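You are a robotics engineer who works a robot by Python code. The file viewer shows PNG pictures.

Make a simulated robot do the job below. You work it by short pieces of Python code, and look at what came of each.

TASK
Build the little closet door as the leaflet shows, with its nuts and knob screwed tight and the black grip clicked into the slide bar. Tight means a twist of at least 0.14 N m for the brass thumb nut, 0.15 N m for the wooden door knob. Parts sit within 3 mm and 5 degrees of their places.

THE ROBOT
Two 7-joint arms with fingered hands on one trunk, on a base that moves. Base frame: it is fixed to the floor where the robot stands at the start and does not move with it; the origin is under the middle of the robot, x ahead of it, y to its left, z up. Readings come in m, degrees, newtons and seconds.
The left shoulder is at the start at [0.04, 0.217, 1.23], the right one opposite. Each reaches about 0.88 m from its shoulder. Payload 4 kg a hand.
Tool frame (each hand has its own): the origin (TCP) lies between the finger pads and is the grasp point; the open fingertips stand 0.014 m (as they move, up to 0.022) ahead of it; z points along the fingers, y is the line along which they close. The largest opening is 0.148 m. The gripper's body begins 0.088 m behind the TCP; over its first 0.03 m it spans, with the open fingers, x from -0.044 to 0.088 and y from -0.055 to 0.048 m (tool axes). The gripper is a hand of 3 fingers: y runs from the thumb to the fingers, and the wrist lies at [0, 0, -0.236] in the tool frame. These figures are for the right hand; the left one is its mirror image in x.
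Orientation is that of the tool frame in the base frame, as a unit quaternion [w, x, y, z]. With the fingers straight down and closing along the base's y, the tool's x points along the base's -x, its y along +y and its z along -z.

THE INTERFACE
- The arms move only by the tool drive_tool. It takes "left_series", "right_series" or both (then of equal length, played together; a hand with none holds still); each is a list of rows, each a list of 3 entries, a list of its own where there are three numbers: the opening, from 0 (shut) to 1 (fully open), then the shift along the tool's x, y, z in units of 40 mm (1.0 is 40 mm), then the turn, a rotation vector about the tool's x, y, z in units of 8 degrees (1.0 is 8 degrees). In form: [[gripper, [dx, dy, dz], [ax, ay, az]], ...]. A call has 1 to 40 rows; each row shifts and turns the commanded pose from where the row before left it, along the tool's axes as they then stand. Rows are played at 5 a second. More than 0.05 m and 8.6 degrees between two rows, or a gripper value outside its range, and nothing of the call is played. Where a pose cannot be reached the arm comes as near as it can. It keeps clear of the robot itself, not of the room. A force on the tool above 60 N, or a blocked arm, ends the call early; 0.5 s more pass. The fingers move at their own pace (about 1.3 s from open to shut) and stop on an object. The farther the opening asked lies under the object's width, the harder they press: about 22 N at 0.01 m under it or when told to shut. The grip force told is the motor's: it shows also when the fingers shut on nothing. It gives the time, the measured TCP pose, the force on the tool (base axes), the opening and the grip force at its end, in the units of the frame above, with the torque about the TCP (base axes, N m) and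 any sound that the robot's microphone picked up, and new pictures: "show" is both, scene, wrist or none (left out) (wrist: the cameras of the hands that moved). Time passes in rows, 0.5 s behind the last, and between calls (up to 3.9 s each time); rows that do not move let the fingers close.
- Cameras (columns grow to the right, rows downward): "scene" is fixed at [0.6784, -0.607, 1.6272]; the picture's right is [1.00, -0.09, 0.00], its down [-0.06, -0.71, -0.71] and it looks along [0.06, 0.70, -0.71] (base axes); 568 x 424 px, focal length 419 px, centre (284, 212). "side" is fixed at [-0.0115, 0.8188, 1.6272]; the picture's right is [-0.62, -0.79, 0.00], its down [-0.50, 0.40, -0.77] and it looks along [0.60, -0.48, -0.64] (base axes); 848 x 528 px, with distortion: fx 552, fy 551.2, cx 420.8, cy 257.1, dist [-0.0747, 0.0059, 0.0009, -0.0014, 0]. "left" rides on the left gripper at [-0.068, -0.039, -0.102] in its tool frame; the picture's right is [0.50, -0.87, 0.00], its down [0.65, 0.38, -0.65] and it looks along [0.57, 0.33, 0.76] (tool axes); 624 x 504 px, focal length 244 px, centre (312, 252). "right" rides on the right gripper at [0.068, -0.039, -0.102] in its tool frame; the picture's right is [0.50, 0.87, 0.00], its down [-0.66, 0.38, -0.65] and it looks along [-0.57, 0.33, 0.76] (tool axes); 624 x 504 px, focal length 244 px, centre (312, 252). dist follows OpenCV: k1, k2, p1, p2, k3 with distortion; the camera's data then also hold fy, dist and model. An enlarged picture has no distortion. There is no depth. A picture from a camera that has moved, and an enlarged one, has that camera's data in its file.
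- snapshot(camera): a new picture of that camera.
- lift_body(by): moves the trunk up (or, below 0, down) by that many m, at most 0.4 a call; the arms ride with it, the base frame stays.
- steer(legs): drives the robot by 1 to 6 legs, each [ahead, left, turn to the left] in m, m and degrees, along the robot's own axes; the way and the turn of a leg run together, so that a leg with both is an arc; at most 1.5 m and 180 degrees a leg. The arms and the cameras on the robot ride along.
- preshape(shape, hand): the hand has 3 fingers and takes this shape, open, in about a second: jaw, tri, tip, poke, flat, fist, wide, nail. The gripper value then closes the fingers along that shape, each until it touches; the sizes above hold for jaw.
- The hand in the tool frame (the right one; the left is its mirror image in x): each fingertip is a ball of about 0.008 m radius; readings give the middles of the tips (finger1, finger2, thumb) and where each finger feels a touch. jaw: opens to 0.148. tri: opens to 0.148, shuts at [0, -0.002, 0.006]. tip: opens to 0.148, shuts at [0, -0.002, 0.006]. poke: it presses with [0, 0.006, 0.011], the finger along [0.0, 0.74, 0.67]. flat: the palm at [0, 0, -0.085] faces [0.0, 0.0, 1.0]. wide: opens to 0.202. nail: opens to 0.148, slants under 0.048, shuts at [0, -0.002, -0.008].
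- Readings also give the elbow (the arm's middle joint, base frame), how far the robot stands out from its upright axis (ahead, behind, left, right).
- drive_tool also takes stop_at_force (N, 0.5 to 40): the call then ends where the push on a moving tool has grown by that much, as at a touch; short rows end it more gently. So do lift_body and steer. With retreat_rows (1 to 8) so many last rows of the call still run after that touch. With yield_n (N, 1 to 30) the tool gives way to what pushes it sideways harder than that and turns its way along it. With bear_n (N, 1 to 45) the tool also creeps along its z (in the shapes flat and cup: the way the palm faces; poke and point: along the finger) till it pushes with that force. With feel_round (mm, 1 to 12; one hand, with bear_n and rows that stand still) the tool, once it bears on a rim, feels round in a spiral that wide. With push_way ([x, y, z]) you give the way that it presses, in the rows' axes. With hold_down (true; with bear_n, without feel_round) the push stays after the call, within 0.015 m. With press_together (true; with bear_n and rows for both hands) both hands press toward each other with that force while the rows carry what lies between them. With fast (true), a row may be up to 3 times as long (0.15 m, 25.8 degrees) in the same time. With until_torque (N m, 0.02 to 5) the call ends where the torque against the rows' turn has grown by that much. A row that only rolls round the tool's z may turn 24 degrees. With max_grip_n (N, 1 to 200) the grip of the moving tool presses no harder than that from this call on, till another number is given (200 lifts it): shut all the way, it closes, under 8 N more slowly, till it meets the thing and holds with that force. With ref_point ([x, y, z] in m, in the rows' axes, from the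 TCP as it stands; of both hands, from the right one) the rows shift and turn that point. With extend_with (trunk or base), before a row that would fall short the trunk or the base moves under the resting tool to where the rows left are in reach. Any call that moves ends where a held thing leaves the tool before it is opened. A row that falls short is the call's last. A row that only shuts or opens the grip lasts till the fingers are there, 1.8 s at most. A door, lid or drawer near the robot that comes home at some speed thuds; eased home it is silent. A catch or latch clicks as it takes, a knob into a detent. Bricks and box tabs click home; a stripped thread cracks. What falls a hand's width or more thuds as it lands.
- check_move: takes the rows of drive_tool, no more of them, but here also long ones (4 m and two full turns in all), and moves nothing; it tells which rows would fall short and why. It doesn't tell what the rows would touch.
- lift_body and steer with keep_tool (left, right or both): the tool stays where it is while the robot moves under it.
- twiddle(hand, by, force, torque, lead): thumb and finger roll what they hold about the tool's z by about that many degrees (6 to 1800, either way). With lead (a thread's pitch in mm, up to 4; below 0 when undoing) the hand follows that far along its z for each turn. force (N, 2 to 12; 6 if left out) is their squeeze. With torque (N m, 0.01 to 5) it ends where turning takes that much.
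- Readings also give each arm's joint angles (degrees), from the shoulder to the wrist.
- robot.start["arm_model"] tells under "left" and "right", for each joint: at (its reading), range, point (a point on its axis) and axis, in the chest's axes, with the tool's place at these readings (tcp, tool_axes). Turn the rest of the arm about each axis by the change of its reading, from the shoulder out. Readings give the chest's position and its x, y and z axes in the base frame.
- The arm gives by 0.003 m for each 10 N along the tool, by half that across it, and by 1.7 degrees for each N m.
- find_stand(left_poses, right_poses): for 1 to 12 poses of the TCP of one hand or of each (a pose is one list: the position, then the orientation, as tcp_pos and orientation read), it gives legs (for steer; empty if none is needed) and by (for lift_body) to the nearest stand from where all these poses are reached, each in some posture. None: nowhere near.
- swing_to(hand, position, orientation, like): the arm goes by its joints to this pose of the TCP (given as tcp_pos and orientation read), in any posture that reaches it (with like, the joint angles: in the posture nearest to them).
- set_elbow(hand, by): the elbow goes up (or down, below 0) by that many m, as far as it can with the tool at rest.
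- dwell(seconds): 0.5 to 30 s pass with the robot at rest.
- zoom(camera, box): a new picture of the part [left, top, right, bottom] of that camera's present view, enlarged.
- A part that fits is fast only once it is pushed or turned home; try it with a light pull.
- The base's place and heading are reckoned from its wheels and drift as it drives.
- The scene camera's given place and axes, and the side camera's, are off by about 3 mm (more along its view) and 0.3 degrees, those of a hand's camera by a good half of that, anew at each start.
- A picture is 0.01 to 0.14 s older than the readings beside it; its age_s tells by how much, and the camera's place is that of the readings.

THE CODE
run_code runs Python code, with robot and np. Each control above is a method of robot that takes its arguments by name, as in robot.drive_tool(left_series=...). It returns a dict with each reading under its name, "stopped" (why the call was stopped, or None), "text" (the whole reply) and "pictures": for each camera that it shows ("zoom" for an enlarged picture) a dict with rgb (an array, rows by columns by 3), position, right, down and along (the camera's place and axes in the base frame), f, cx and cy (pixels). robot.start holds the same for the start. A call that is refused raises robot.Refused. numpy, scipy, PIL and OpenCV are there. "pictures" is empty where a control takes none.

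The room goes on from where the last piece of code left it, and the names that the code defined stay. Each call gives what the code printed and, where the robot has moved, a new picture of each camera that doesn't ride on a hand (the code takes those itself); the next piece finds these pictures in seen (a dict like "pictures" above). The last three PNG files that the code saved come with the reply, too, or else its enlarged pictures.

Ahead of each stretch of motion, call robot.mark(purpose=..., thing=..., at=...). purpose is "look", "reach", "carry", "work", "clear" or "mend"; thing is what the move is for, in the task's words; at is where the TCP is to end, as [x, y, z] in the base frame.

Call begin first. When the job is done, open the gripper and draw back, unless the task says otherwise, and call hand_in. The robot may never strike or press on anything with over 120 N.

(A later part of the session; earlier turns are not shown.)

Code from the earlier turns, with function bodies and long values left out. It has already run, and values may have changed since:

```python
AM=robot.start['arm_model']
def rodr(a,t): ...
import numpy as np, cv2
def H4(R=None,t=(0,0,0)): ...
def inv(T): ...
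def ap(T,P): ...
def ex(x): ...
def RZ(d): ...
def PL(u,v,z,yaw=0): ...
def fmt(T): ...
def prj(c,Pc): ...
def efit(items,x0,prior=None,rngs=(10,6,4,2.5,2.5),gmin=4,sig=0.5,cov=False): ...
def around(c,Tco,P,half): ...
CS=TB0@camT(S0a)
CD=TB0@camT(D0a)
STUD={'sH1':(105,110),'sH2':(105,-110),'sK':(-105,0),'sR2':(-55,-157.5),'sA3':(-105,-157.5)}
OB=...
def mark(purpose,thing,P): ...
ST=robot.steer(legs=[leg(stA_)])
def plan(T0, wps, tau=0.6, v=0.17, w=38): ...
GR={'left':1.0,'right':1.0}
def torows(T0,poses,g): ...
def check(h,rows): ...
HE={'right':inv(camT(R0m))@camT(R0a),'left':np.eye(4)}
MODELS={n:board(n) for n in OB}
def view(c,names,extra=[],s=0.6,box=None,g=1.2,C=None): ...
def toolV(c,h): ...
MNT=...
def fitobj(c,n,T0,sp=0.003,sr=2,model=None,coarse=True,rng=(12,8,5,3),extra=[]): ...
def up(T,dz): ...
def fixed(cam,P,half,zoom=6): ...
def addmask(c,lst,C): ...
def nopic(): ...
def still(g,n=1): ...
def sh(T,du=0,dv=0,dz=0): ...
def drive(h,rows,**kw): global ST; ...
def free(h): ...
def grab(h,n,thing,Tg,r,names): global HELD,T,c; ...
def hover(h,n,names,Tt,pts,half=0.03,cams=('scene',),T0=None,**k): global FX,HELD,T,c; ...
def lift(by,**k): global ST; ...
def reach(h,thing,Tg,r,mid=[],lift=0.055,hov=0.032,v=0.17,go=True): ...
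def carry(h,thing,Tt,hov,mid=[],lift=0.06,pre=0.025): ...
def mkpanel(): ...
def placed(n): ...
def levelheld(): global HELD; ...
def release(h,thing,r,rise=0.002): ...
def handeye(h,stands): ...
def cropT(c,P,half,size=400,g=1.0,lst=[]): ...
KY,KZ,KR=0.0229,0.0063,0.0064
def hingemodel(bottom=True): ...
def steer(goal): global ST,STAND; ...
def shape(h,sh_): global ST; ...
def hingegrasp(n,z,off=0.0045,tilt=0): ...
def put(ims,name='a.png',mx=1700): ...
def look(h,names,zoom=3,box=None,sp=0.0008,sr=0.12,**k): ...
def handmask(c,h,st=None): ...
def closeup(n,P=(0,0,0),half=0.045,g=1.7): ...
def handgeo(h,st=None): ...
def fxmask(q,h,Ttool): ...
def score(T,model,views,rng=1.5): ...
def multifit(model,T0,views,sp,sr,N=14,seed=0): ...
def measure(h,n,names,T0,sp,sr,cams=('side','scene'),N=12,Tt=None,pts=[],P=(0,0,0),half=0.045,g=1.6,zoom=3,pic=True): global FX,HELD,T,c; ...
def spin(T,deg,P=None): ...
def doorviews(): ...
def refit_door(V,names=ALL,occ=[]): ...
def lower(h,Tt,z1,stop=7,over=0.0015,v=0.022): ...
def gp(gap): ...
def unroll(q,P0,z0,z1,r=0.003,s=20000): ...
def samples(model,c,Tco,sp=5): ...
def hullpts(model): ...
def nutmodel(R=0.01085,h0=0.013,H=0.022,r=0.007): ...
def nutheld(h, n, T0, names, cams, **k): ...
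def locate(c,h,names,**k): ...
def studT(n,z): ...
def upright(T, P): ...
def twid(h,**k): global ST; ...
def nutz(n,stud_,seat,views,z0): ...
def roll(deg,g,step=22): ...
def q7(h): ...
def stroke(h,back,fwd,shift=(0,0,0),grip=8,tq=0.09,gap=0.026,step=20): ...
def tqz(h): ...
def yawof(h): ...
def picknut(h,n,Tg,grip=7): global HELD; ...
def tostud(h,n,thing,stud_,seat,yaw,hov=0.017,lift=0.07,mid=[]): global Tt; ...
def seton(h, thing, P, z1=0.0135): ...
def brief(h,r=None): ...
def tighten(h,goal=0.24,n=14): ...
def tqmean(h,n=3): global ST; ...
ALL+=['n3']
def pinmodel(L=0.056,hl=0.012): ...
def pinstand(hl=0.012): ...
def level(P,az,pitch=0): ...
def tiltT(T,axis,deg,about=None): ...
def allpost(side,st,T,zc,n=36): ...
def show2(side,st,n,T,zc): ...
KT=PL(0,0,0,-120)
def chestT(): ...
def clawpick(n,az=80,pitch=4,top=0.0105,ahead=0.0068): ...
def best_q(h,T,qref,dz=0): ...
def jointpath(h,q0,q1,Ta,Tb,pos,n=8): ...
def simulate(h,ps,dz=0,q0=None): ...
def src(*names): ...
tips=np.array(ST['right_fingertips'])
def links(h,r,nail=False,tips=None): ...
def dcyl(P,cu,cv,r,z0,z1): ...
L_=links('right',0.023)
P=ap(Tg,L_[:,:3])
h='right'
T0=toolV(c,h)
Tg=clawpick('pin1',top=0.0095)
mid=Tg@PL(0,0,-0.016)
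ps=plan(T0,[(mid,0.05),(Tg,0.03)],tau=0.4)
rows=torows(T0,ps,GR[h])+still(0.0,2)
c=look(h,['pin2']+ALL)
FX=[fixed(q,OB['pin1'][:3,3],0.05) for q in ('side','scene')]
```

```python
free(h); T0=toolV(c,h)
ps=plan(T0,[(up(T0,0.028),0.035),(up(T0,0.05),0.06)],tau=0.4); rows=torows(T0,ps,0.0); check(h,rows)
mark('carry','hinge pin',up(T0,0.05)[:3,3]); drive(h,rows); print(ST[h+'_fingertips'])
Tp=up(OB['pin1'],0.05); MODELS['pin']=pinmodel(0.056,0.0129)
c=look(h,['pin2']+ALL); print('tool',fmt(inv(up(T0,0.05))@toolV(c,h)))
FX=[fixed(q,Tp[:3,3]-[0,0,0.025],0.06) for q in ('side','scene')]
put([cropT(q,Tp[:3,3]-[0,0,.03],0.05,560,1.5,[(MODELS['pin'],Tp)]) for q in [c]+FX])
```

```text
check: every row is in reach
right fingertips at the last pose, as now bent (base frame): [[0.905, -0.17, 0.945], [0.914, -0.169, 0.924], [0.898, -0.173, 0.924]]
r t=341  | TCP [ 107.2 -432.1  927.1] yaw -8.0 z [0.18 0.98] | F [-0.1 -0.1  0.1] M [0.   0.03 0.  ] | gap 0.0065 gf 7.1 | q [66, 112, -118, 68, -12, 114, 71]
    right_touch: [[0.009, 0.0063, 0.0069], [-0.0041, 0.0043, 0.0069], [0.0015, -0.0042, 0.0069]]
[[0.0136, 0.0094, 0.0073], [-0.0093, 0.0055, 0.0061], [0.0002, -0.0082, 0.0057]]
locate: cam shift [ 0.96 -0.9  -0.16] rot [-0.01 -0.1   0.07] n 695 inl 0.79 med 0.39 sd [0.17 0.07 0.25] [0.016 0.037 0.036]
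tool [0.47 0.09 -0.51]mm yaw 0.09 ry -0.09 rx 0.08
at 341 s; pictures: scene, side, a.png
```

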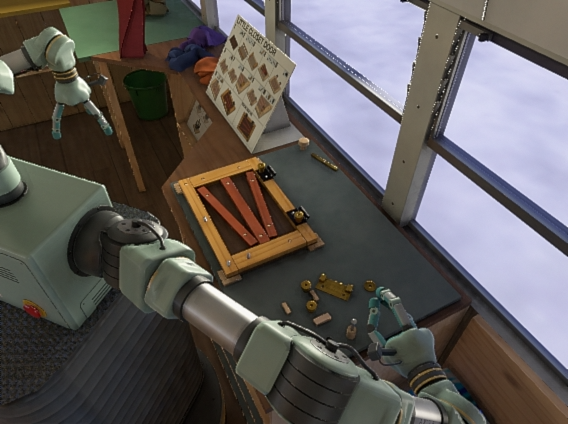

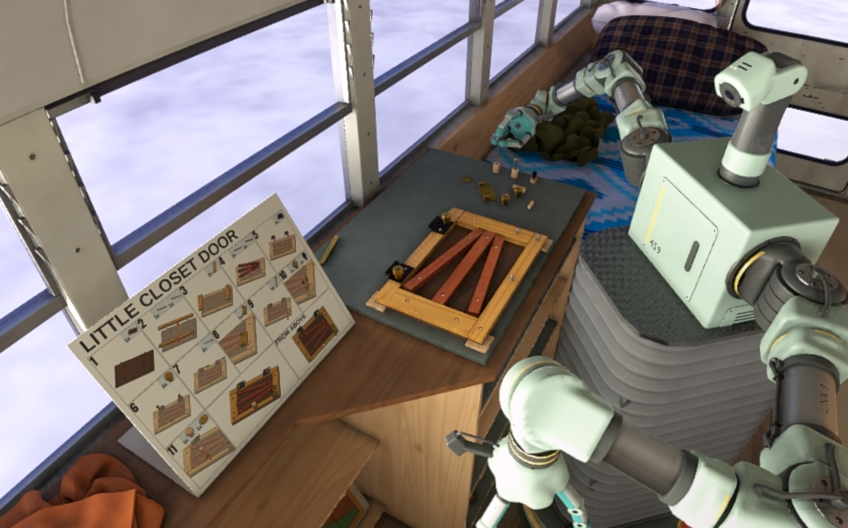

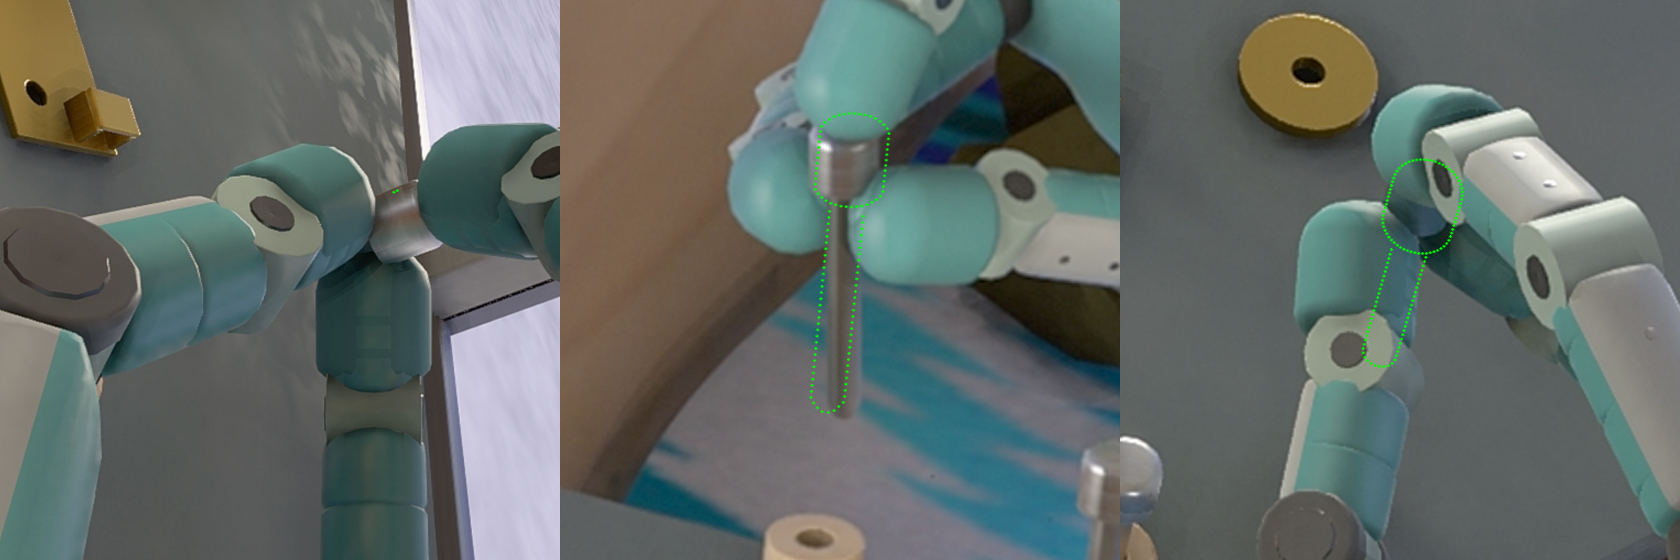

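```python
print('scene',np.round(CS[:3,3],3),'side',np.round(CD[:3,3],3))
FX=[fxmask(fixed('side',ap(Tp,hullpts(MODELS['pin'])),0.02),h,toolV(c,h))]
Tn=Tp@ex(np.r_[0,0,-0.001,0,0,0])
FX[0]['mask'][:]=False
T=multifit(MODELS['pin'],Tn,FX,(0.001,0.001,0.001),(4,4,0.01),10); print(fmt(T))
HELD=inv(toolV(c,h))@T; print('in K',fmt(KT@HELD)); print((KT@HELD).round(3))
PINL=0.056
def pinT(hn,d,roll_=18,H=None):
    # tool pose that has the held pin's tip d inside the tube
    H=HELD if H is None else H
    Hh=OB[hn]; z=Hh[:3,0]; P=ap(Hh,(0.020+PINL-d,KY,KZ))
    want=rodr(np.array([0,1.,0]),np.radians(roll_))@np.array([0,0,-1.])
    x=np.cross([0,0,1.],z); x/=np.linalg.norm(x); B=H4(np.stack([x,np.cross(z,x),z],1),P)
    best=max(np.arange(0,360,0.25),key=lambda a:(B@PL(0,0,0,a)@inv(H))[:3,2]@want)
    Tp_=B@PL(0,0,0,best); return Tp_@inv(H),Tp_
Ti,Tpi=pinT('h1',-0.008); print(Ti.round(3))
def visible(Ttool,P,cam,h='right',r=0.012):
    C={'scene':CS,'side':CD}[cam][:3,3]; L_=links(h,r); S=np.c_[ap(Ttool,L_[:,:3]),L_[:,3]]
    sx=1 if h=='right' else -1
    B=np.array([[0,0,-.105,.048],[0,0,-.14,.042],[0,0,-.18,.045],[0,0,-.23,.055],[sx*.075,-.043,-.112,.016]]); S=np.vstack([S,np.c_[ap(Ttool,B[:,:3]),B[:,3]]])
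    out=[]
    for p in P:
        d=C-p; d/=np.linalg.norm(d); t=np.maximum((S[:,:3]-p)@d,0); out.append((np.linalg.norm(S[:,:3]-p-t[:,None]*d,axis=1)-S[:,3]).min())
    return np.round(np.array(out)*1000).astype(int)
for hn in ('h1','h2'):
    Ti,Tpi=pinT(hn,-0.008); P=ap(Tpi,np.array([[0,0,-z] for z in (0.02,0.03,0.04,0.05,0.056,0.064)]))
    print(hn,'scene',visible(Ti,P,'scene'),'side',visible(Ti,P,'side'))
put([cropT(FX[0],ap(T,(0,0,-.028)),0.04,560,1.5,[(MODELS['pin'],T)]),cropT(c,ap(T,(0,0,-.006)),0.02,560,1.5,[([MODELS['pin'][0]],T)])])
```

```text
scene [-0.269 -0.741  1.627] side [-0.355  0.839  1.624]
scores [0.58 0.57 0.57 0.57 0.57 0.57]
[109.69 -425.56 935.57]mm yaw -0.03 ry 2.54 rx -1.13
in K [0.86 -8.74 5.62]mm yaw 1.77 ry -10.41 rx 92.45
[[ 0.983 -0.179  0.039  0.001]
 [ 0.03  -0.048 -0.998 -0.009]
 [ 0.181  0.983 -0.042  0.006]
 [ 0.     0.     0.     1.   ]]
[[ 0.495 -0.813 -0.307  0.13 ]
 [-0.844 -0.534  0.053  0.019]
 [-0.207  0.233 -0.95   0.864]
 [ 0.     0.     0.     1.   ]]
h1 scene [ -2  -5  -7  -8  -9 -10] side [ 3 10 19 28 33 40]
h2 scene [ -2  -6 -10  -8  -9  -9] side [ 4 10 19 28 33 40]
at 341 s; pictures: a.png
```

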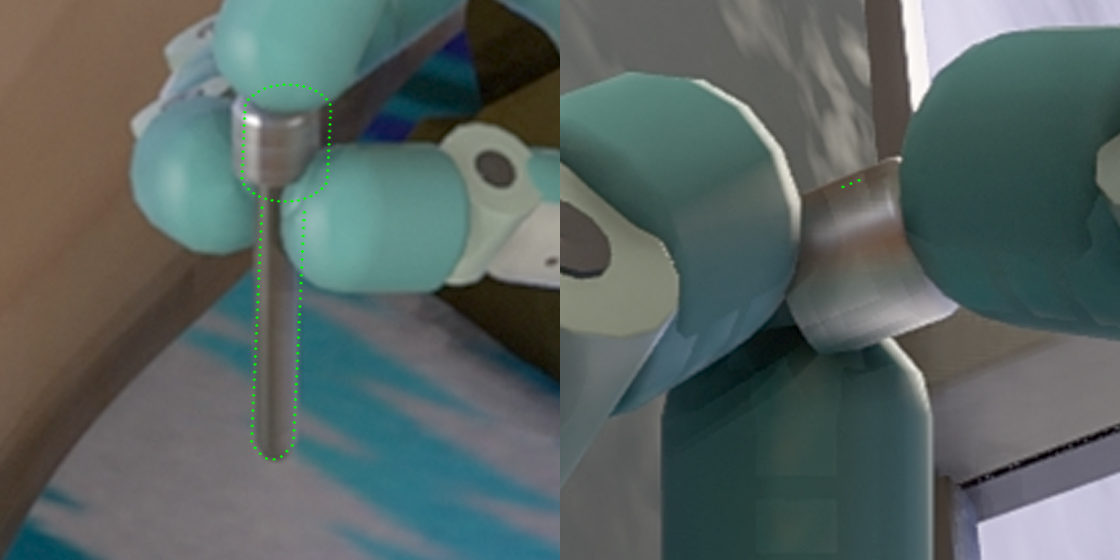

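```python
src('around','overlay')
def polymask(q,P,half,size,poly):
    b=around(q,inv(q['C']),P,half); s=size/(b[2]-b[0]); m=np.zeros(q['rgb'].shape[:2],np.uint8)
    for pl in poly: cv2.fillPoly(m,[np.round(np.array(pl)/s+[b[0],b[1]]).astype(np.int32)],1)
    d=dict(q); d['mask']=m==0; return d
cA=polymask(c,ap(T,(0,0,-.006)),0.02,560,[[(245,175),(330,135),(338,175),(338,250),(385,305),(385,335),(270,375),(215,305),(245,275)]])
sA=polymask(FX[0],ap(T,(0,0,-.028)),0.04,560,[[(220,105),(255,115),(320,110),(335,105),(335,145),(300,170),(280,200),(255,200),(245,180),(220,150)],[(235,270),(275,270),(320,300),(320,480),(235,480)]])
T1=multifit(MODELS['pin'],T,[cA,sA],(0.0015,0.0015,0.0015),(3,3,0.01),14); T1=fitobj(cA,'pin',T1,0.002,(3,3,0.01),coarse=False,extra=[sA])
cN=dict(c); cN.pop('mask'); sN=dict(FX[0]); sN.pop('mask')
print('in K',(KT@inv(toolV(c,h))@T1).round(4))
put([cropT(sN,ap(T,(0,0,-.028)),0.04,560,1.5,[(MODELS['pin'],T1)]),cropT(cN,ap(T,(0,0,-.006)),0.02,560,1.5,[(MODELS['pin'],T1)]),cropT(cN,ap(T,(0,0,-.03)),0.045,560,1.5,[(MODELS['pin'],T1)])])
```

```text
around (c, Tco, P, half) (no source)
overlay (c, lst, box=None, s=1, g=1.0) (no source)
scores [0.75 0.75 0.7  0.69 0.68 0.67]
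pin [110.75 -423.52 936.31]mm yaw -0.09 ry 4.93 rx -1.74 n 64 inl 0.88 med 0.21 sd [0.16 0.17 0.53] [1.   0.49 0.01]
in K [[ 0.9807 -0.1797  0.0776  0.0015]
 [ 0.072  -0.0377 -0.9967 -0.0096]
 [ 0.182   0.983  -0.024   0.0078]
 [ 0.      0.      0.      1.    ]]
at 341 s; pictures: a.png
```

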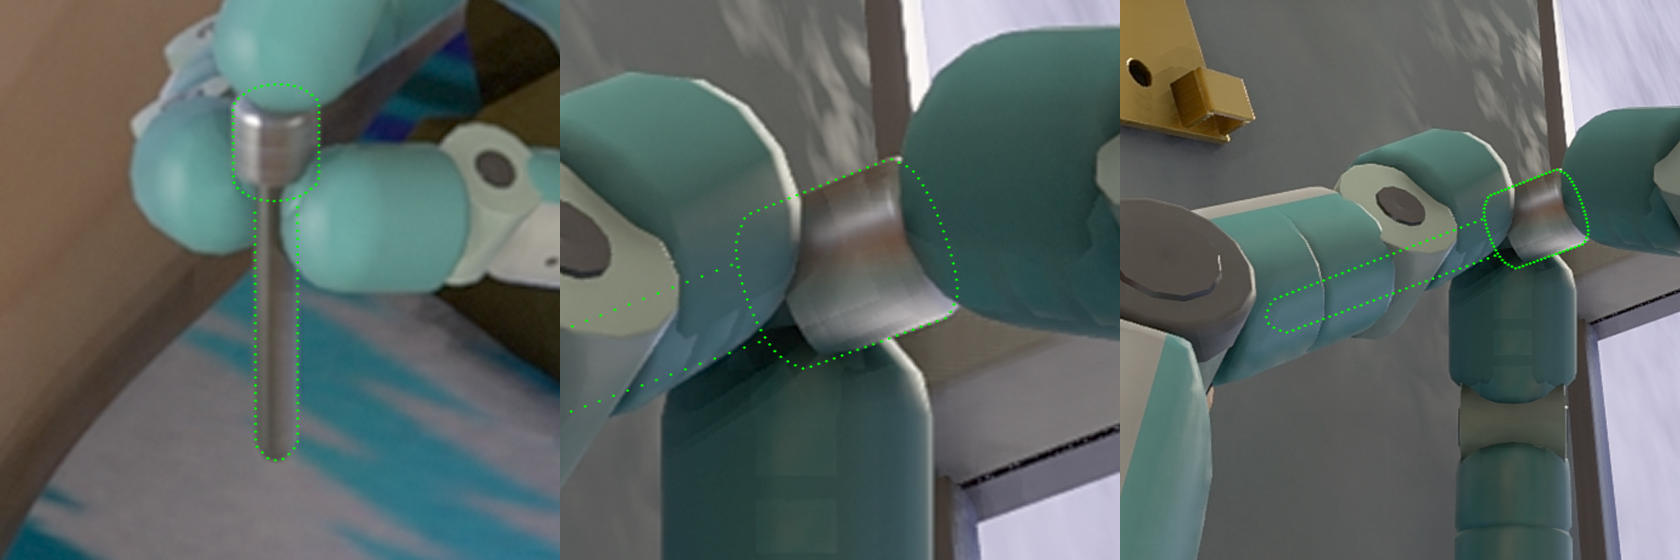

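```python
T=T1; HELD=inv(toolV(c,h))@T
print({k:np.round(v,1).tolist() for k,v in STUD.items()}); print([ (k,fmt(OB[k])) for k in ALL])
def dbox(P,T_,lo,hi):
    Q=ap(inv(T_),P); d=np.maximum(np.array(lo)-Q,Q-np.array(hi)); return np.linalg.norm(np.maximum(d,0),axis=1)+np.minimum(d.max(1),0)
def obst(P):
    o={'mat':P[:,2]-0.83}
    for n in ALL:
        if n in ('h1','h2'):
            o[n]=dbox(P,OB[n],(-.028,-.0145,0),(.028,.0175,.003)); Q=ap(inv(OB[n]),P); o[n+'tube']=dcyl(Q[:,[1,2,0]],KY,KZ,KR,-.02,.02)
        elif n[0]=='n': p=OB[n][:3,3]; o[n]=np.minimum(dcyl(P,p[0],p[1],.011,p[2]+.013,p[2]+.022),dcyl(P,p[0],p[1],.007,p[2],p[2]+.022))
        else: V=hullpts(MODELS[n]); o[n]=dbox(P,OB[n],V.min(0),V.max(0))
    o['studs']=np.min([dcyl(P,*studT(s,0)[:2,3],.003,.84,.8669) for s in STUD],axis=0)
    return o
def clear(Ttool,r,h='right',nail=False,k=4,skip=()):
    L_=links(h,r,nail); o=obst(ap(Ttool,L_[:,:3])); o={n:round(float((d-L_[:,3]).min()*1000),1) for n,d in o.items() if n not in skip}
    return sorted(o.items(),key=lambda x:x[1])[:k]
rr=(0.0165,0.011,0.0085)
for hn in ('h1','h2'):
  for ro in (10,18):
    for d in (-0.008,0.015,0.02,0.025,0.03):
        Ti,Tpi=pinT(hn,d,ro); print(hn,ro,d,clear(Ti,rr),'| open',clear(Ti,0.018,k=2))
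nopic()
```

```text
{'sH1': [105, 110], 'sH2': [105, -110], 'sK': [-105, 0], 'sR2': [-55.0, -157.5], 'sA3': [-105.0, -157.5]}
[('panel', '[-0.37 -0.50 838.51]mm yaw -0.02 ry 0.00 rx 0.00'), ('r1', '[-0.56 157.43 852.78]mm yaw -179.86 ry 0.01 rx 0.17'), ('r2', '[-0.62 -157.92 852.80]mm yaw 0.17 ry 0.00 rx -0.07'), ('stB', '[104.69 0.07 852.78]mm yaw 90.36 ry 0.06 rx 0.20'), ('stA', '[-105.45 0.38 852.80]mm yaw 90.04 ry -0.40 rx 0.02'), ('b1', '[49.82 -0.14 852.70]mm yaw 79.05 ry 0.02 rx 0.08'), ('b2', '[-50.05 -1.08 852.77]mm yaw 100.92 ry 0.02 rx 0.03'), ('bM', '[0.33 -0.74 852.75]mm yaw 89.98 ry -0.00 rx 0.01'), ('h1', '[104.83 94.28 853.22]mm yaw -90.10 ry 0.60 rx 0.07'), ('h2', '[104.82 -95.37 852.61]mm yaw -89.80 ry 0.07 rx 0.54'), ('n4', '[104.59 -110.53 856.01]mm yaw -0.02 ry 0.00 rx 0.00'), ('n3', '[104.66 109.47 856.01]mm yaw -0.02 ry 0.00 rx 0.00')]
h1 10 -0.008 [('stB', 2.1), ('mat', 21.8), ('h1', 33.5), ('h1tube', 37.3)] | open [('stB', 3.3), ('mat', 20.7)]
h1 10 0.015 [('stB', 2.3), ('h1', 12.0), ('h1tube', 16.4), ('mat', 22.1)] | open [('stB', 3.5), ('h1', 9.7)]
h1 10 0.02 [('stB', 2.4), ('h1', 7.4), ('h1tube', 12.0), ('mat', 22.1)] | open [('stB', 3.6), ('h1', 5.5)]
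h1 10 0.025 [('stB', 2.5), ('h1', 3.3), ('h1tube', 7.4), ('mat', 22.2)] | open [('h1', 2.1), ('stB', 3.6)]
h1 10 0.03 [('h1', 0.1), ('stB', 2.5), ('h1tube', 3.0), ('n3', 20.5)] | open [('h1', 0.5), ('h1tube', 3.3)]
h1 18 -0.008 [('stB', 3.2), ('mat', 20.7), ('h1', 34.0), ('h1tube', 37.3)] | open [('stB', 5.0), ('mat', 18.5)]
h1 18 0.015 [('stB', 3.5), ('h1', 12.4), ('h1tube', 16.4), ('mat', 20.9)] | open [('stB', 5.3), ('h1', 10.8)]
h1 18 0.02 [('stB', 3.6), ('h1', 8.0), ('h1tube', 12.0), ('mat', 21.0)] | open [('stB', 5.3), ('h1', 6.9)]
h1 18 0.025 [('stB', 3.6), ('h1', 4.0), ('h1tube', 7.4), ('mat', 21.1)] | open [('h1', 3.8), ('stB', 5.4)]
h1 18 0.03 [('h1', 1.2), ('h1tube', 3.0), ('stB', 3.7), ('mat', 21.1)] | open [('h1', 2.5), ('h1tube', 3.3)]
h2 10 -0.008 [('stB', 2.1), ('mat', 22.1), ('r2', 23.8), ('n4', 27.1)] | open [('stB', 3.2), ('r2', 18.9)]
h2 10 0.015 [('stB', 2.1), ('n4', 6.6), ('h2', 12.0), ('h2tube', 16.4)] | open [('stB', 3.3), ('n4', 4.2)]
h2 10 0.02 [('stB', 2.2), ('n4', 2.2), ('h2', 7.4), ('h2tube', 12.0)] | open [('n4', -0.4), ('stB', 3.3)]
h2 10 0.025 [('n4', -2.0), ('stB', 2.2), ('h2', 3.3), ('h2tube', 7.4)] | open [('n4', -5.0), ('h2', 2.2)]
h2 10 0.03 [('n4', -5.7), ('h2', 0.2), ('stB', 2.2), ('h2tube', 3.0)] | open [('n4', -8.7), ('h2', 0.6)]
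h2 18 -0.008 [('stB', 3.2), ('mat', 20.9), ('r2', 25.2), ('n4', 28.6)] | open [('stB', 5.3), ('mat', 18.6)]
h2 18 0.015 [('stB', 3.3), ('n4', 8.4), ('h2', 12.4), ('h2tube', 16.4)] | open [('stB', 4.5), ('n4', 5.7)]
h2 18 0.02 [('stB', 3.3), ('n4', 4.2), ('h2', 8.0), ('h2tube', 12.0)] | open [('n4', 1.1), ('stB', 4.6)]
h2 18 0.025 [('n4', 0.3), ('stB', 3.3), ('h2', 4.1), ('h2tube', 7.4)] | open [('n4', -3.1), ('h2', 3.9)]
h2 18 0.03 [('n4', -3.4), ('h2', 1.2), ('h2tube', 3.0), ('stB', 3.3)] | open [('n4', -7.4), ('h2', 2.6)]
at 341 s; pictures: z.png
```

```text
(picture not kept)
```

```python
Ti,Tpi=pinT('h1',-0.012,18); Th=up(Ti,0.018); Tpre=sh(Ti,0,-0.01,0.05)
q0=np.array(ST[h+'_joint angles']); q1=best_q(h,Tpre,q0); print(q0.round(),q1.round(),AM[h]['range'])
free(h); T0=toolV(c,h)
wp=jointpath(h,q0,q1,T0,Tpre,[T0[:3,3],(0.105,-0.38,0.97),(0.11,-0.15,0.975),(0.125,-0.03,0.945),Tpre[:3,3]],n=8)
ps=plan(T0,wp+[(Th,0.06)],v=0.17,w=36); print(len(ps))
simulate(h,ps); rows=torows(T0,ps,0.0); check(h,rows)
def body(Tt,h='right'):
    sx=1 if h=='right' else -1
    B=np.array([[0,0,-.105,.05],[0,0,-.14,.045],[0,0,-.18,.048],[0,0,-.236,.06],[sx*.075,-.043,-.112,.018]]); return np.c_[ap(Tt,B[:,:3]),B[:,3]]
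for i,p in enumerate(ps):
    if i%3==0:
        S=np.vstack([body(p),np.c_[ap(p,links(h,0.012)[:,:3]),links(h,0.012)[:,3]]]); print(i,'zmin %.3f umax %.3f'%((S[:,2]-S[:,3]).min(),(S[:,0]+S[:,3]).max()),'tip',np.round(ap(p@HELD,(0,0,-PINL)),3))
nopic()
```

```text
[  66.  112. -118.   68.  -12.  114.   71.] [ 103.   47. -101.   75. -103.  117.   -4.] [[-66.0, 170.0], [-23.0, 147.0], [-147.0, 147.0], [2.0, 144.0], [-164.0, 164.0], [-164.0, 164.0], [-172.0, 172.0]]
31
3 [  60  108 -102   67  -25  121   65] err 0.000 elbow [-0.11 -0.56  1.12] wrist [ 0.12 -0.62  0.98] tcp [ 0.11 -0.39  0.96]
7 [ 56  99 -80  67 -47 129  54] err 0.000 elbow [-0.06 -0.53  1.1 ] wrist [ 0.2  -0.53  1.01] tcp [ 0.11 -0.31  0.97]
11 [ 59  86 -63  67 -73 138  43] err 0.000 elbow [-0.01 -0.48  1.06] wrist [ 0.26 -0.41  1.05] tcp [ 0.11 -0.24  0.97]
15 [ 87  74 -84  68 -89 144  25] err 0.000 elbow [ 0.04 -0.41  1.07] wrist [ 0.28 -0.28  1.09] tcp [ 0.11 -0.17  0.97]
19 [ 102   62 -102   68  -91  136    9] err 0.000 elbow [ 0.06 -0.34  1.12] wrist [ 0.28 -0.16  1.12] tcp [ 0.12 -0.1   0.96]
23 [ 105   51 -104   70  -95  125   -1] err 0.000 elbow [ 0.07 -0.28  1.14] wrist [ 0.24 -0.06  1.15] tcp [ 0.12 -0.03  0.94]
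27 [ 102   46 -103   75 -101  113   -3] err 0.000 elbow [ 0.08 -0.25  1.13] wrist [0.2  0.   1.13] tcp [0.13 0.01 0.9 ]
30 [ 100   46 -102   75 -101  112   -2] err 0.000 elbow [ 0.08 -0.24  1.12] wrist [0.2  0.01 1.11] tcp [0.13 0.02 0.88]
check: every row is in reach
right fingertips at the last pose, as now bent (base frame): [[0.758, 0.228, 0.879], [0.742, 0.244, 0.883], [0.756, 0.251, 0.878]]
0 zmin 0.886 umax 0.163 tip [ 0.106 -0.423  0.883]
3 zmin 0.913 umax 0.181 tip [ 0.111 -0.385  0.912]
6 zmin 0.918 umax 0.244 tip [ 0.119 -0.326  0.925]
9 zmin 0.918 umax 0.294 tip [ 0.128 -0.264  0.932]
12 zmin 0.923 umax 0.327 tip [ 0.133 -0.2    0.939]
15 zmin 0.933 umax 0.341 tip [ 0.135 -0.137  0.948]
18 zmin 0.938 umax 0.340 tip [ 0.136 -0.078  0.947]
21 zmin 0.934 umax 0.321 tip [ 0.134 -0.021  0.941]
24 zmin 0.915 umax 0.288 tip [0.13  0.028 0.924]
27 zmin 0.885 umax 0.264 tip [0.128 0.057 0.894]
30 zmin 0.868 umax 0.264 tip [0.128 0.062 0.877]
at 341 s; pictures: scene, side, z.png
```

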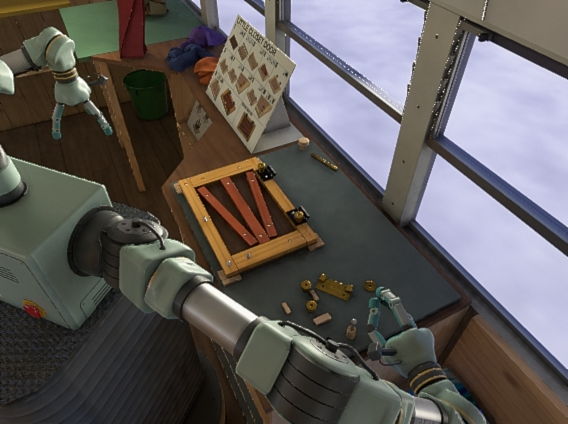

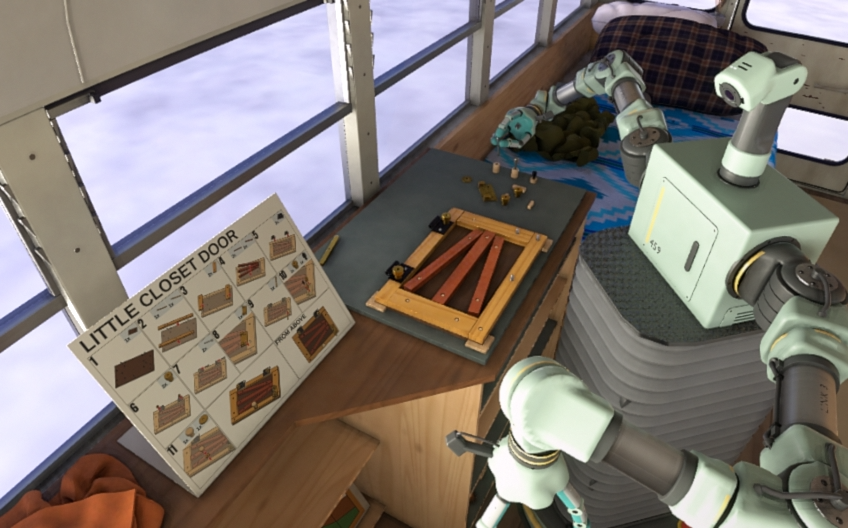

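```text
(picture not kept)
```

```python
wp=jointpath(h,q0,q1,T0,Tpre,[T0[:3,3],(0.095,-0.38,0.965),(0.055,-0.22,0.97),(0.07,-0.09,0.96),(0.115,-0.02,0.935),Tpre[:3,3]],n=10)
ps=plan(T0,wp+[(Th,0.06)],v=0.17,w=36); print(len(ps))
rows=torows(T0,ps,0.0); k=check(h,rows)
um=max((lambda S:(S[:,0]+S[:,3]).max())(body(p)) for p in ps); print('umax',um)
assert 'every row is in reach' in k['text'] and um<0.31
mark('carry','hinge pin',Th[:3,3]); drive(h,rows); print(ST[h+'_fingertips'])
c=look(h,ALL); Tv=toolV(c,h); print('tool rel',fmt(inv(Th)@Tv)); Tp=Tv@HELD
FX=[fixed(q,ap(Tp,hullpts(MODELS['pin'])),0.045) for q in ('side','scene')]
cN=dict(c); cN.pop('mask')
put([cropT(FX[0],ap(Tp,(0,0,-.05)),0.05,560,1.5,[(MODELS['pin'],Tp),(MODELS['h1'],OB['h1'])]),cropT(cN,ap(Tp,(0,0,-.006)),0.025,560,1.5,[(MODELS['pin'],Tp)]),cropT(FX[1],ap(Tp,(0,0,-.04)),0.05,560,1.5,[(MODELS['pin'],Tp)])])
```

```text
31
check: every row is in reach
right fingertips at the last pose, as now bent (base frame): [[0.758, 0.228, 0.878], [0.742, 0.244, 0.883], [0.756, 0.251, 0.878]]
umax 0.29573883192069134
r t=348  | TCP [129.2  14.4 883.1] yaw -144.2 z [-0.31  0.04] | F [ 0.1 -1.6 -0.4] M [-0.01  0.   -0.01] | gap 0.0071 gf 7.2 | q [91, 48, -86, 78, -114, 122, -3]
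    right_touch: [[0.009, 0.0055, 0.0066], [-0.0034, 0.0054, 0.007], [0.0025, -0.004, 0.0075]]
[[0.0136, 0.0094, 0.0073], [-0.0087, 0.006, 0.0057], [0.0002, -0.0082, 0.0057]]
locate: cam shift [-0.49 -1.92  0.03] rot [ 0.03 -0.04 -0.09] n 932 inl 0.73 med 0.49 sd [0.07 0.07 0.05] [0.017 0.013 0.012]
tool rel [0.46 1.94 1.24]mm yaw -0.05 ry 0.09 rx 0.25
at 348 s; pictures: scene, side, a.png
```

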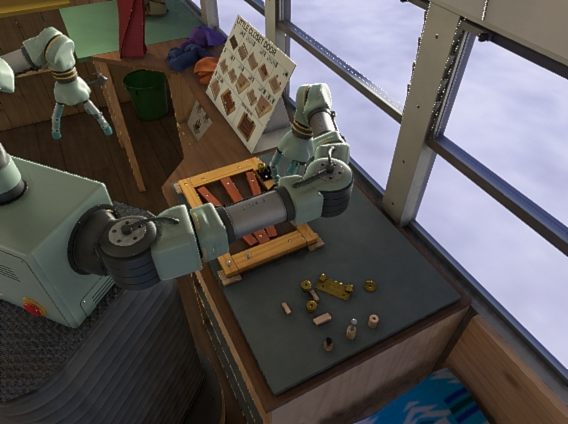

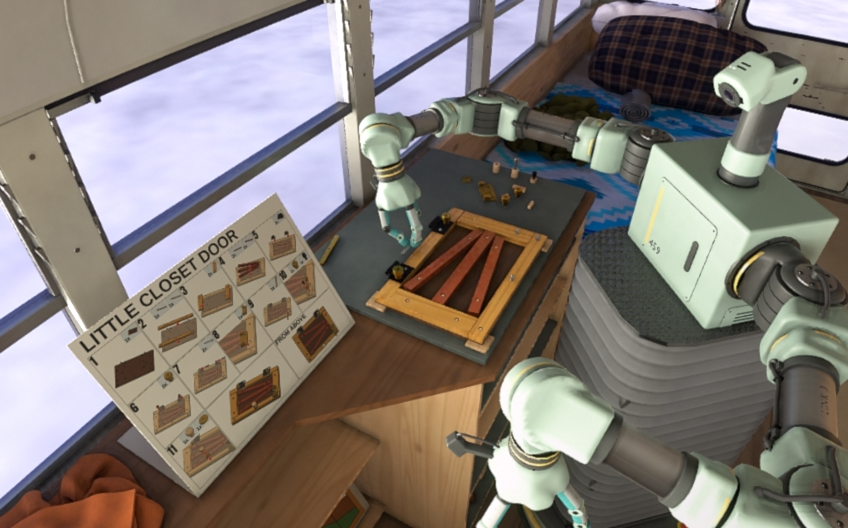

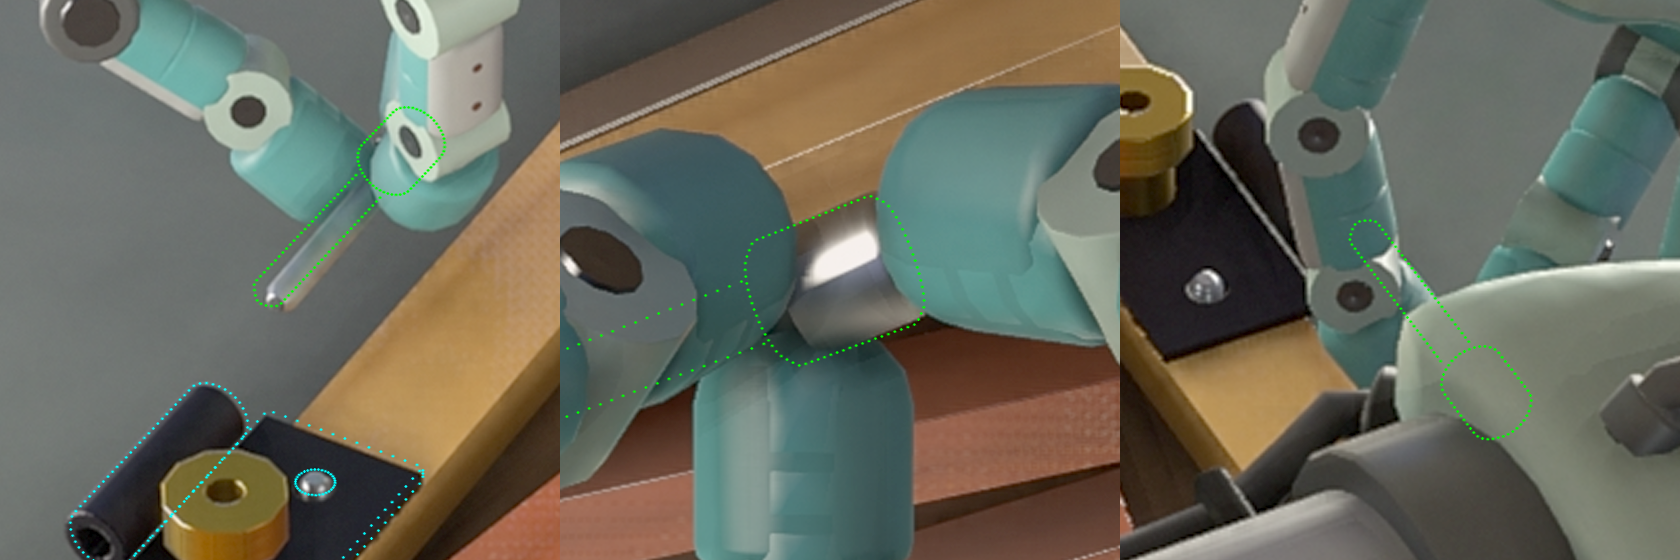

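```python
def relocal(q,names,mask=None):
    # small turn of a fixed camera so that the nearby landmarks fit
    d=dict(q); 
    if mask is not None: d['mask']=mask
    x,info=efit([(d,MODELS[n],(lambda x,n=n: inv(q['C']@ex(np.r_[0,0,0,x]))@OB[n])) for n in names],np.zeros(3),lambda x: x/np.radians([.2,.2,.05]),(6,4,2.5,2))
    o=dict(q); o['C']=q['C']@ex(np.r_[0,0,0,x]); print('relocal mrad',np.round(x*1000,2),info['n'],info['inl'],info['med']); return o
def pinfit(c,sv,T0,cpoly=None,sp=0.0015,sr=3,smin=0.024):
    # hand camera: the head between the fingers; side camera: the free shaft
    def roi(q,V,dil):
        m=np.zeros(q['rgb'].shape[:2],np.uint8); cv2.fillConvexPoly(m,cv2.convexHull(prj(q,ap(inv(q['C'])@T0,V)).astype(np.int32)),1)
        d=dict(q); d['mask']=cv2.dilate(m,np.ones((dil,dil),np.uint8))==0; return d
    a=np.linspace(0,2*np.pi,24); ring=lambda r,z: np.c_[r*np.cos(a),r*np.sin(a),np.full(24,z)]
    sA=[roi(q,np.vstack([ring(.003,-smin),ring(.003,-PINL)]),25) for q in sv]
    cA=polymask(c,ap(T0,(0,0,-.006)),0.025,560,cpoly)
    T=fitobj(cA,'pin',T0,sp,(sr,sr,0.01),coarse=False,extra=sA); return T,cA,sA
sv=relocal(fixed('side',np.vstack([ap(Tp,hullpts(MODELS['pin'])),ap(OB['h1'],hullpts(MODELS['h1']))]),0.03),['h1','n3'])
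cpoly=[[(245,205),(310,178),(312,215),(312,270),(352,312),(360,330),(262,362),(250,335),(245,275)]]
T,cA,sA=pinfit(c,[sv],Tp,cpoly)
print('in K',(KT@inv(Tv)@T).round(4)); print('tip moved',np.round((ap(T,(0,0,-PINL))-ap(Tp,(0,0,-PINL)))*1000,2))
put([cropT(sv,ap(Tp,(0,0,-.045)),0.025,560,1.5,[(MODELS['pin'],T)]),cropT(sv,ap(OB['h1'],(0,KY,KZ)),0.03,560,2,[(MODELS['h1'],OB['h1'])]),cropT(cN,ap(Tp,(0,0,-.006)),0.012,560,1.5,[(MODELS['pin'],T)])])
```

```text
relocal mrad [ 0.76 -0.01 -0.04] 287 0.68 0.65
pin [126.02 4.20 875.39]mm yaw -177.61 ry -7.20 rx -91.43 n 62 inl 0.94 med 0.23 sd [0.19 0.21 0.47] [0.61 0.52 0.01]
in K [[ 0.983  -0.1801  0.0356  0.0014]
 [ 0.0307 -0.0299 -0.9991 -0.0102]
 [ 0.181   0.9832 -0.0239  0.0081]
 [ 0.      0.      0.      1.    ]]
tip moved [-2.16 -0.61  0.33]
at 348 s; pictures: a.png
```

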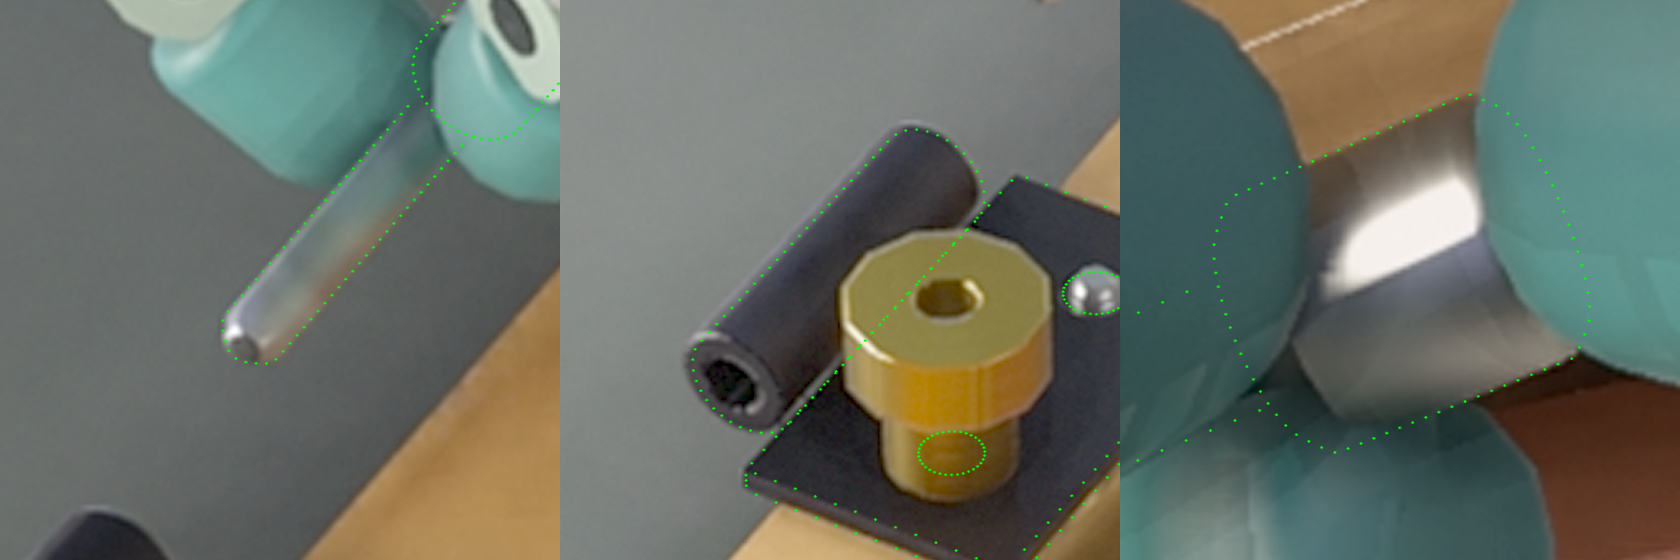

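```python
HELD=inv(Tv)@T
H0=PL(OB['h1'][0,3],OB['h1'][1,3],0.8528,-90.1)
s2=fixed('side',np.vstack([ap(OB['h1'],hullpts(MODELS['h1'])),[[0.09,0.17,0.85],[0.09,0.03,0.85]]]),0.03)
s2=addmask(fxmask(s2,h,Tv),[(MODELS['h1'],OB['h1']),(MODELS['n3'],OB['n3'])],s2['C']); s2=relocal(s2,['stB','r1','b1','bM'])
s3=dict(s2); s3.pop('mask'); s3=addmask(s3,[(MODELS['n3'],OB['n3'])],s3['C'])
c3=addmask(c,[(MODELS['n3'],OB['n3'])],c['C'])
Hn=fitobj(c3,'h1',H0,(0.001,0.001,0.0002),(0.1,0.1,1.5),coarse=False,extra=[s3])
for k_,Hh in (('old',OB['h1']),('new',Hn)): print(k_,np.round(ap(Hh,(0.02,KY,KZ))*1000,2),np.round(ap(Hh,(-0.02,KY,KZ))*1000,2))
put([cropT(s3,ap(OB['h1'],(0,0.01,KZ)),0.04,560,2,[(MODELS['h1'],Hn)]),cropT(cN,ap(OB['h1'],(0,0.01,KZ)),0.05,560,2,[(MODELS['h1'],Hn)]),view(c,ALL,s=0.37)])
```

```text
relocal mrad [ 0.61  0.1  -0.14] 449 0.96 0.25
h1 [104.95 94.19 852.79]mm yaw -90.59 ry 0.03 rx -0.02 n 114 inl 0.84 med 0.48 sd [0.21 0.14 0.19] [0.1  0.09 0.21]
old [127.68  74.17 859.34] [127.76 114.17 859.76]
new [127.64  73.95 859.07] [128.05 113.95 859.09]
at 348 s; pictures: a.png
```

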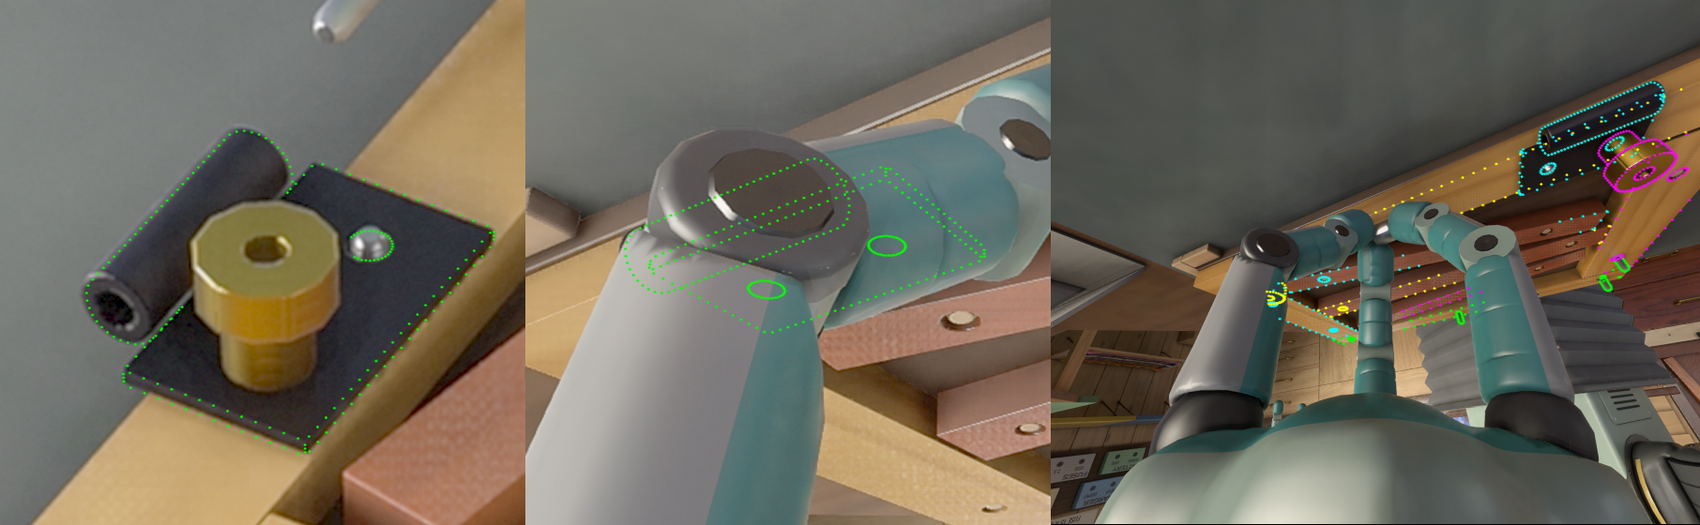

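```python
OB['h1']=PL(Hn[0,3],Hn[1,3],0.8528,-90.45)
free(h); T0=toolV(c,h); Ta,_=pinT('h1',-0.009); Tb,Tpb=pinT('h1',-0.003)
ps=plan(T0,[(up(Ta,0.003),0.03),(Tb,0.015)],tau=0.4); rows=torows(T0,ps,0.0); check(h,rows)
mark('carry','hinge pin',Tb[:3,3]); drive(h,rows,stop_at_force=3); print(ST[h+'_fingertips'])
def pinlook(hn,Tpt,cams=('side',)):
    global c,T,HELD,sv,Tv
    c=look(h,ALL); Tv=toolV(c,h); Tp=Tv@HELD
    s2=fixed('side',np.vstack([ap(OB[hn],hullpts(MODELS[hn])),ap(Tp,hullpts(MODELS['pin'])),[[0.09,OB[hn][1,3]+0.07,0.85],[0.09,OB[hn][1,3]-0.07,0.85]]]),0.03)
    nn={'h1':'n3','h2':'n4'}[hn]
    m=addmask(fxmask(dict(s2),h,Tv),[(MODELS[hn],OB[hn]),(MODELS[nn],OB[nn]),(MODELS['pin'],Tp)],s2['C']); s2['C']=relocal(m,['stB','r1','r2','b1','bM'])['C']; sv=s2
    T,cA,sA=pinfit(c,[sv],Tp,cpoly); HELD=inv(Tv)@T; print('in K',np.round((KT@HELD)[:3,2:].T,4).tolist())
    for z in (-PINL,0): print('off',np.round((ap(T,(0,0,z))-ap(Tpt,(0,0,z)))*1000,2))
    cN=dict(c); cN.pop('mask')
    put([cropT(sv,ap(Tp,(0,0,-.05)),0.035,560,1.7,[(MODELS['pin'],T),([MODELS[hn][-1]],OB[hn])]),cropT(cN,ap(Tp,(0,0,-.006)),0.014,560,1.5,[(MODELS['pin'],T)]),cropT(cN,ap(Tp,(0,0,-.03)),0.06,560,1.5)])
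pinlook('h1',Tpb)
```

```text
check: every row is in reach
right fingertips at the last pose, as now bent (base frame): [[0.755, 0.238, 0.862], [0.739, 0.255, 0.866], [0.754, 0.261, 0.861]]
r t=350  | TCP [130.5  26.1 866.7] yaw -147.0 z [-0.31  0.02] | F [ 0.9 -0.7 -0.5] M [ 0.01  0.03 -0.01] | gap 0.007 gf 7.4 | q [89, 46, -86, 75, -115, 121, 0]
    right_touch: [[0.0092, 0.0061, 0.0068], [-0.0044, 0.0051, 0.006], [0.0011, -0.004, 0.0077]]
[[0.0133, 0.0093, 0.0058], [-0.009, 0.0052, 0.005], [-0.0008, -0.01, 0.0059]]
locate: cam shift [-0.65 -1.5  -0.17] rot [-0.11 -0.06  0.06] n 987 inl 0.65 med 0.58 sd [0.06 0.05 0.04] [0.014 0.013 0.009]
relocal mrad [ 0.51  0.01 -0.31] 429 0.95 0.24
pin [127.89 14.22 859.51]mm yaw -178.48 ry -7.52 rx -90.91 n 65 inl 0.85 med 0.32 sd [0.2  0.23 0.45] [0.64 0.51 0.01]
in K [[0.0012, -0.9999, -0.0145], [0.0011, -0.0106, 0.008]]
off [-1.14 -0.82  1.3 ]
off [ 0.66 -0.8   0.41]
at 350 s; pictures: scene, side, a.png
```

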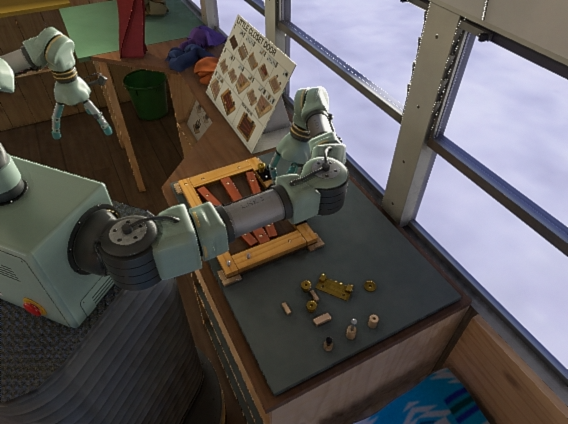

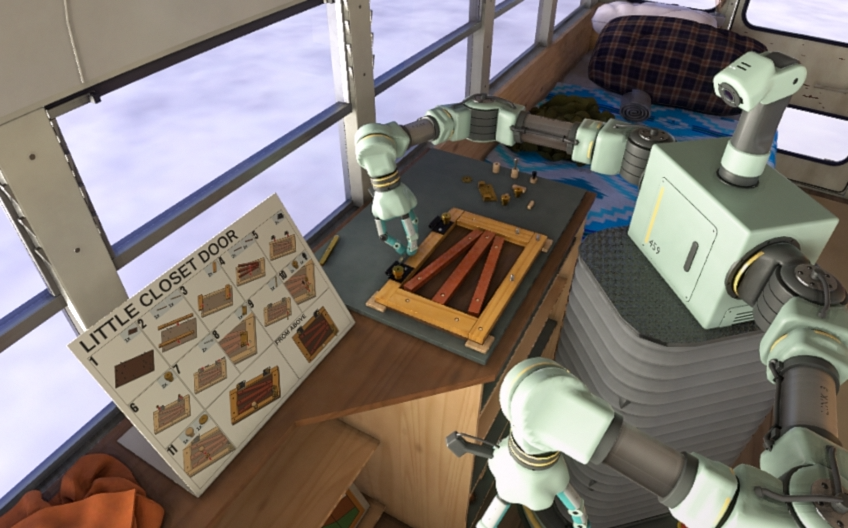

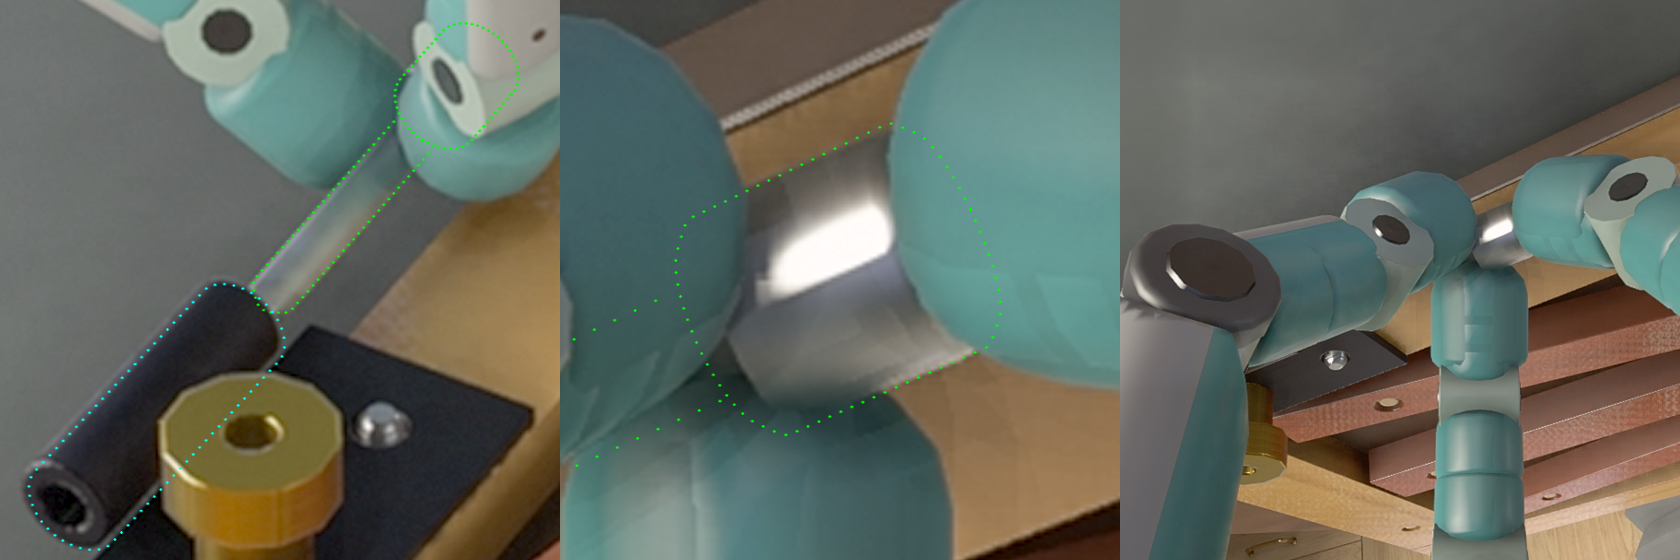

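```python
cB=dict(c); cB.pop('mask')
def headcrop(q,H,size=760,g=1.6):
    d=dict(q); d['C']=MNT[h]@HE[h]; return cropT(d,ap(Hold,(0,0,-.006)),0.010,size,g,[([MODELS['pin'][0]],H)] if H is not None else [])
Hold=inv(KT)@np.array([[0.983,-0.1801,0.0356,0.0014],[0.0307,-0.0299,-0.9991,-0.0102],[0.181,0.9832,-0.0239,0.0081],[0,0,0,1]])
put([headcrop(cN,Hold),headcrop(cB,Hold),headcrop(cB,HELD)],mx=2000)
```

```text
at 350 s; pictures: a.png
```

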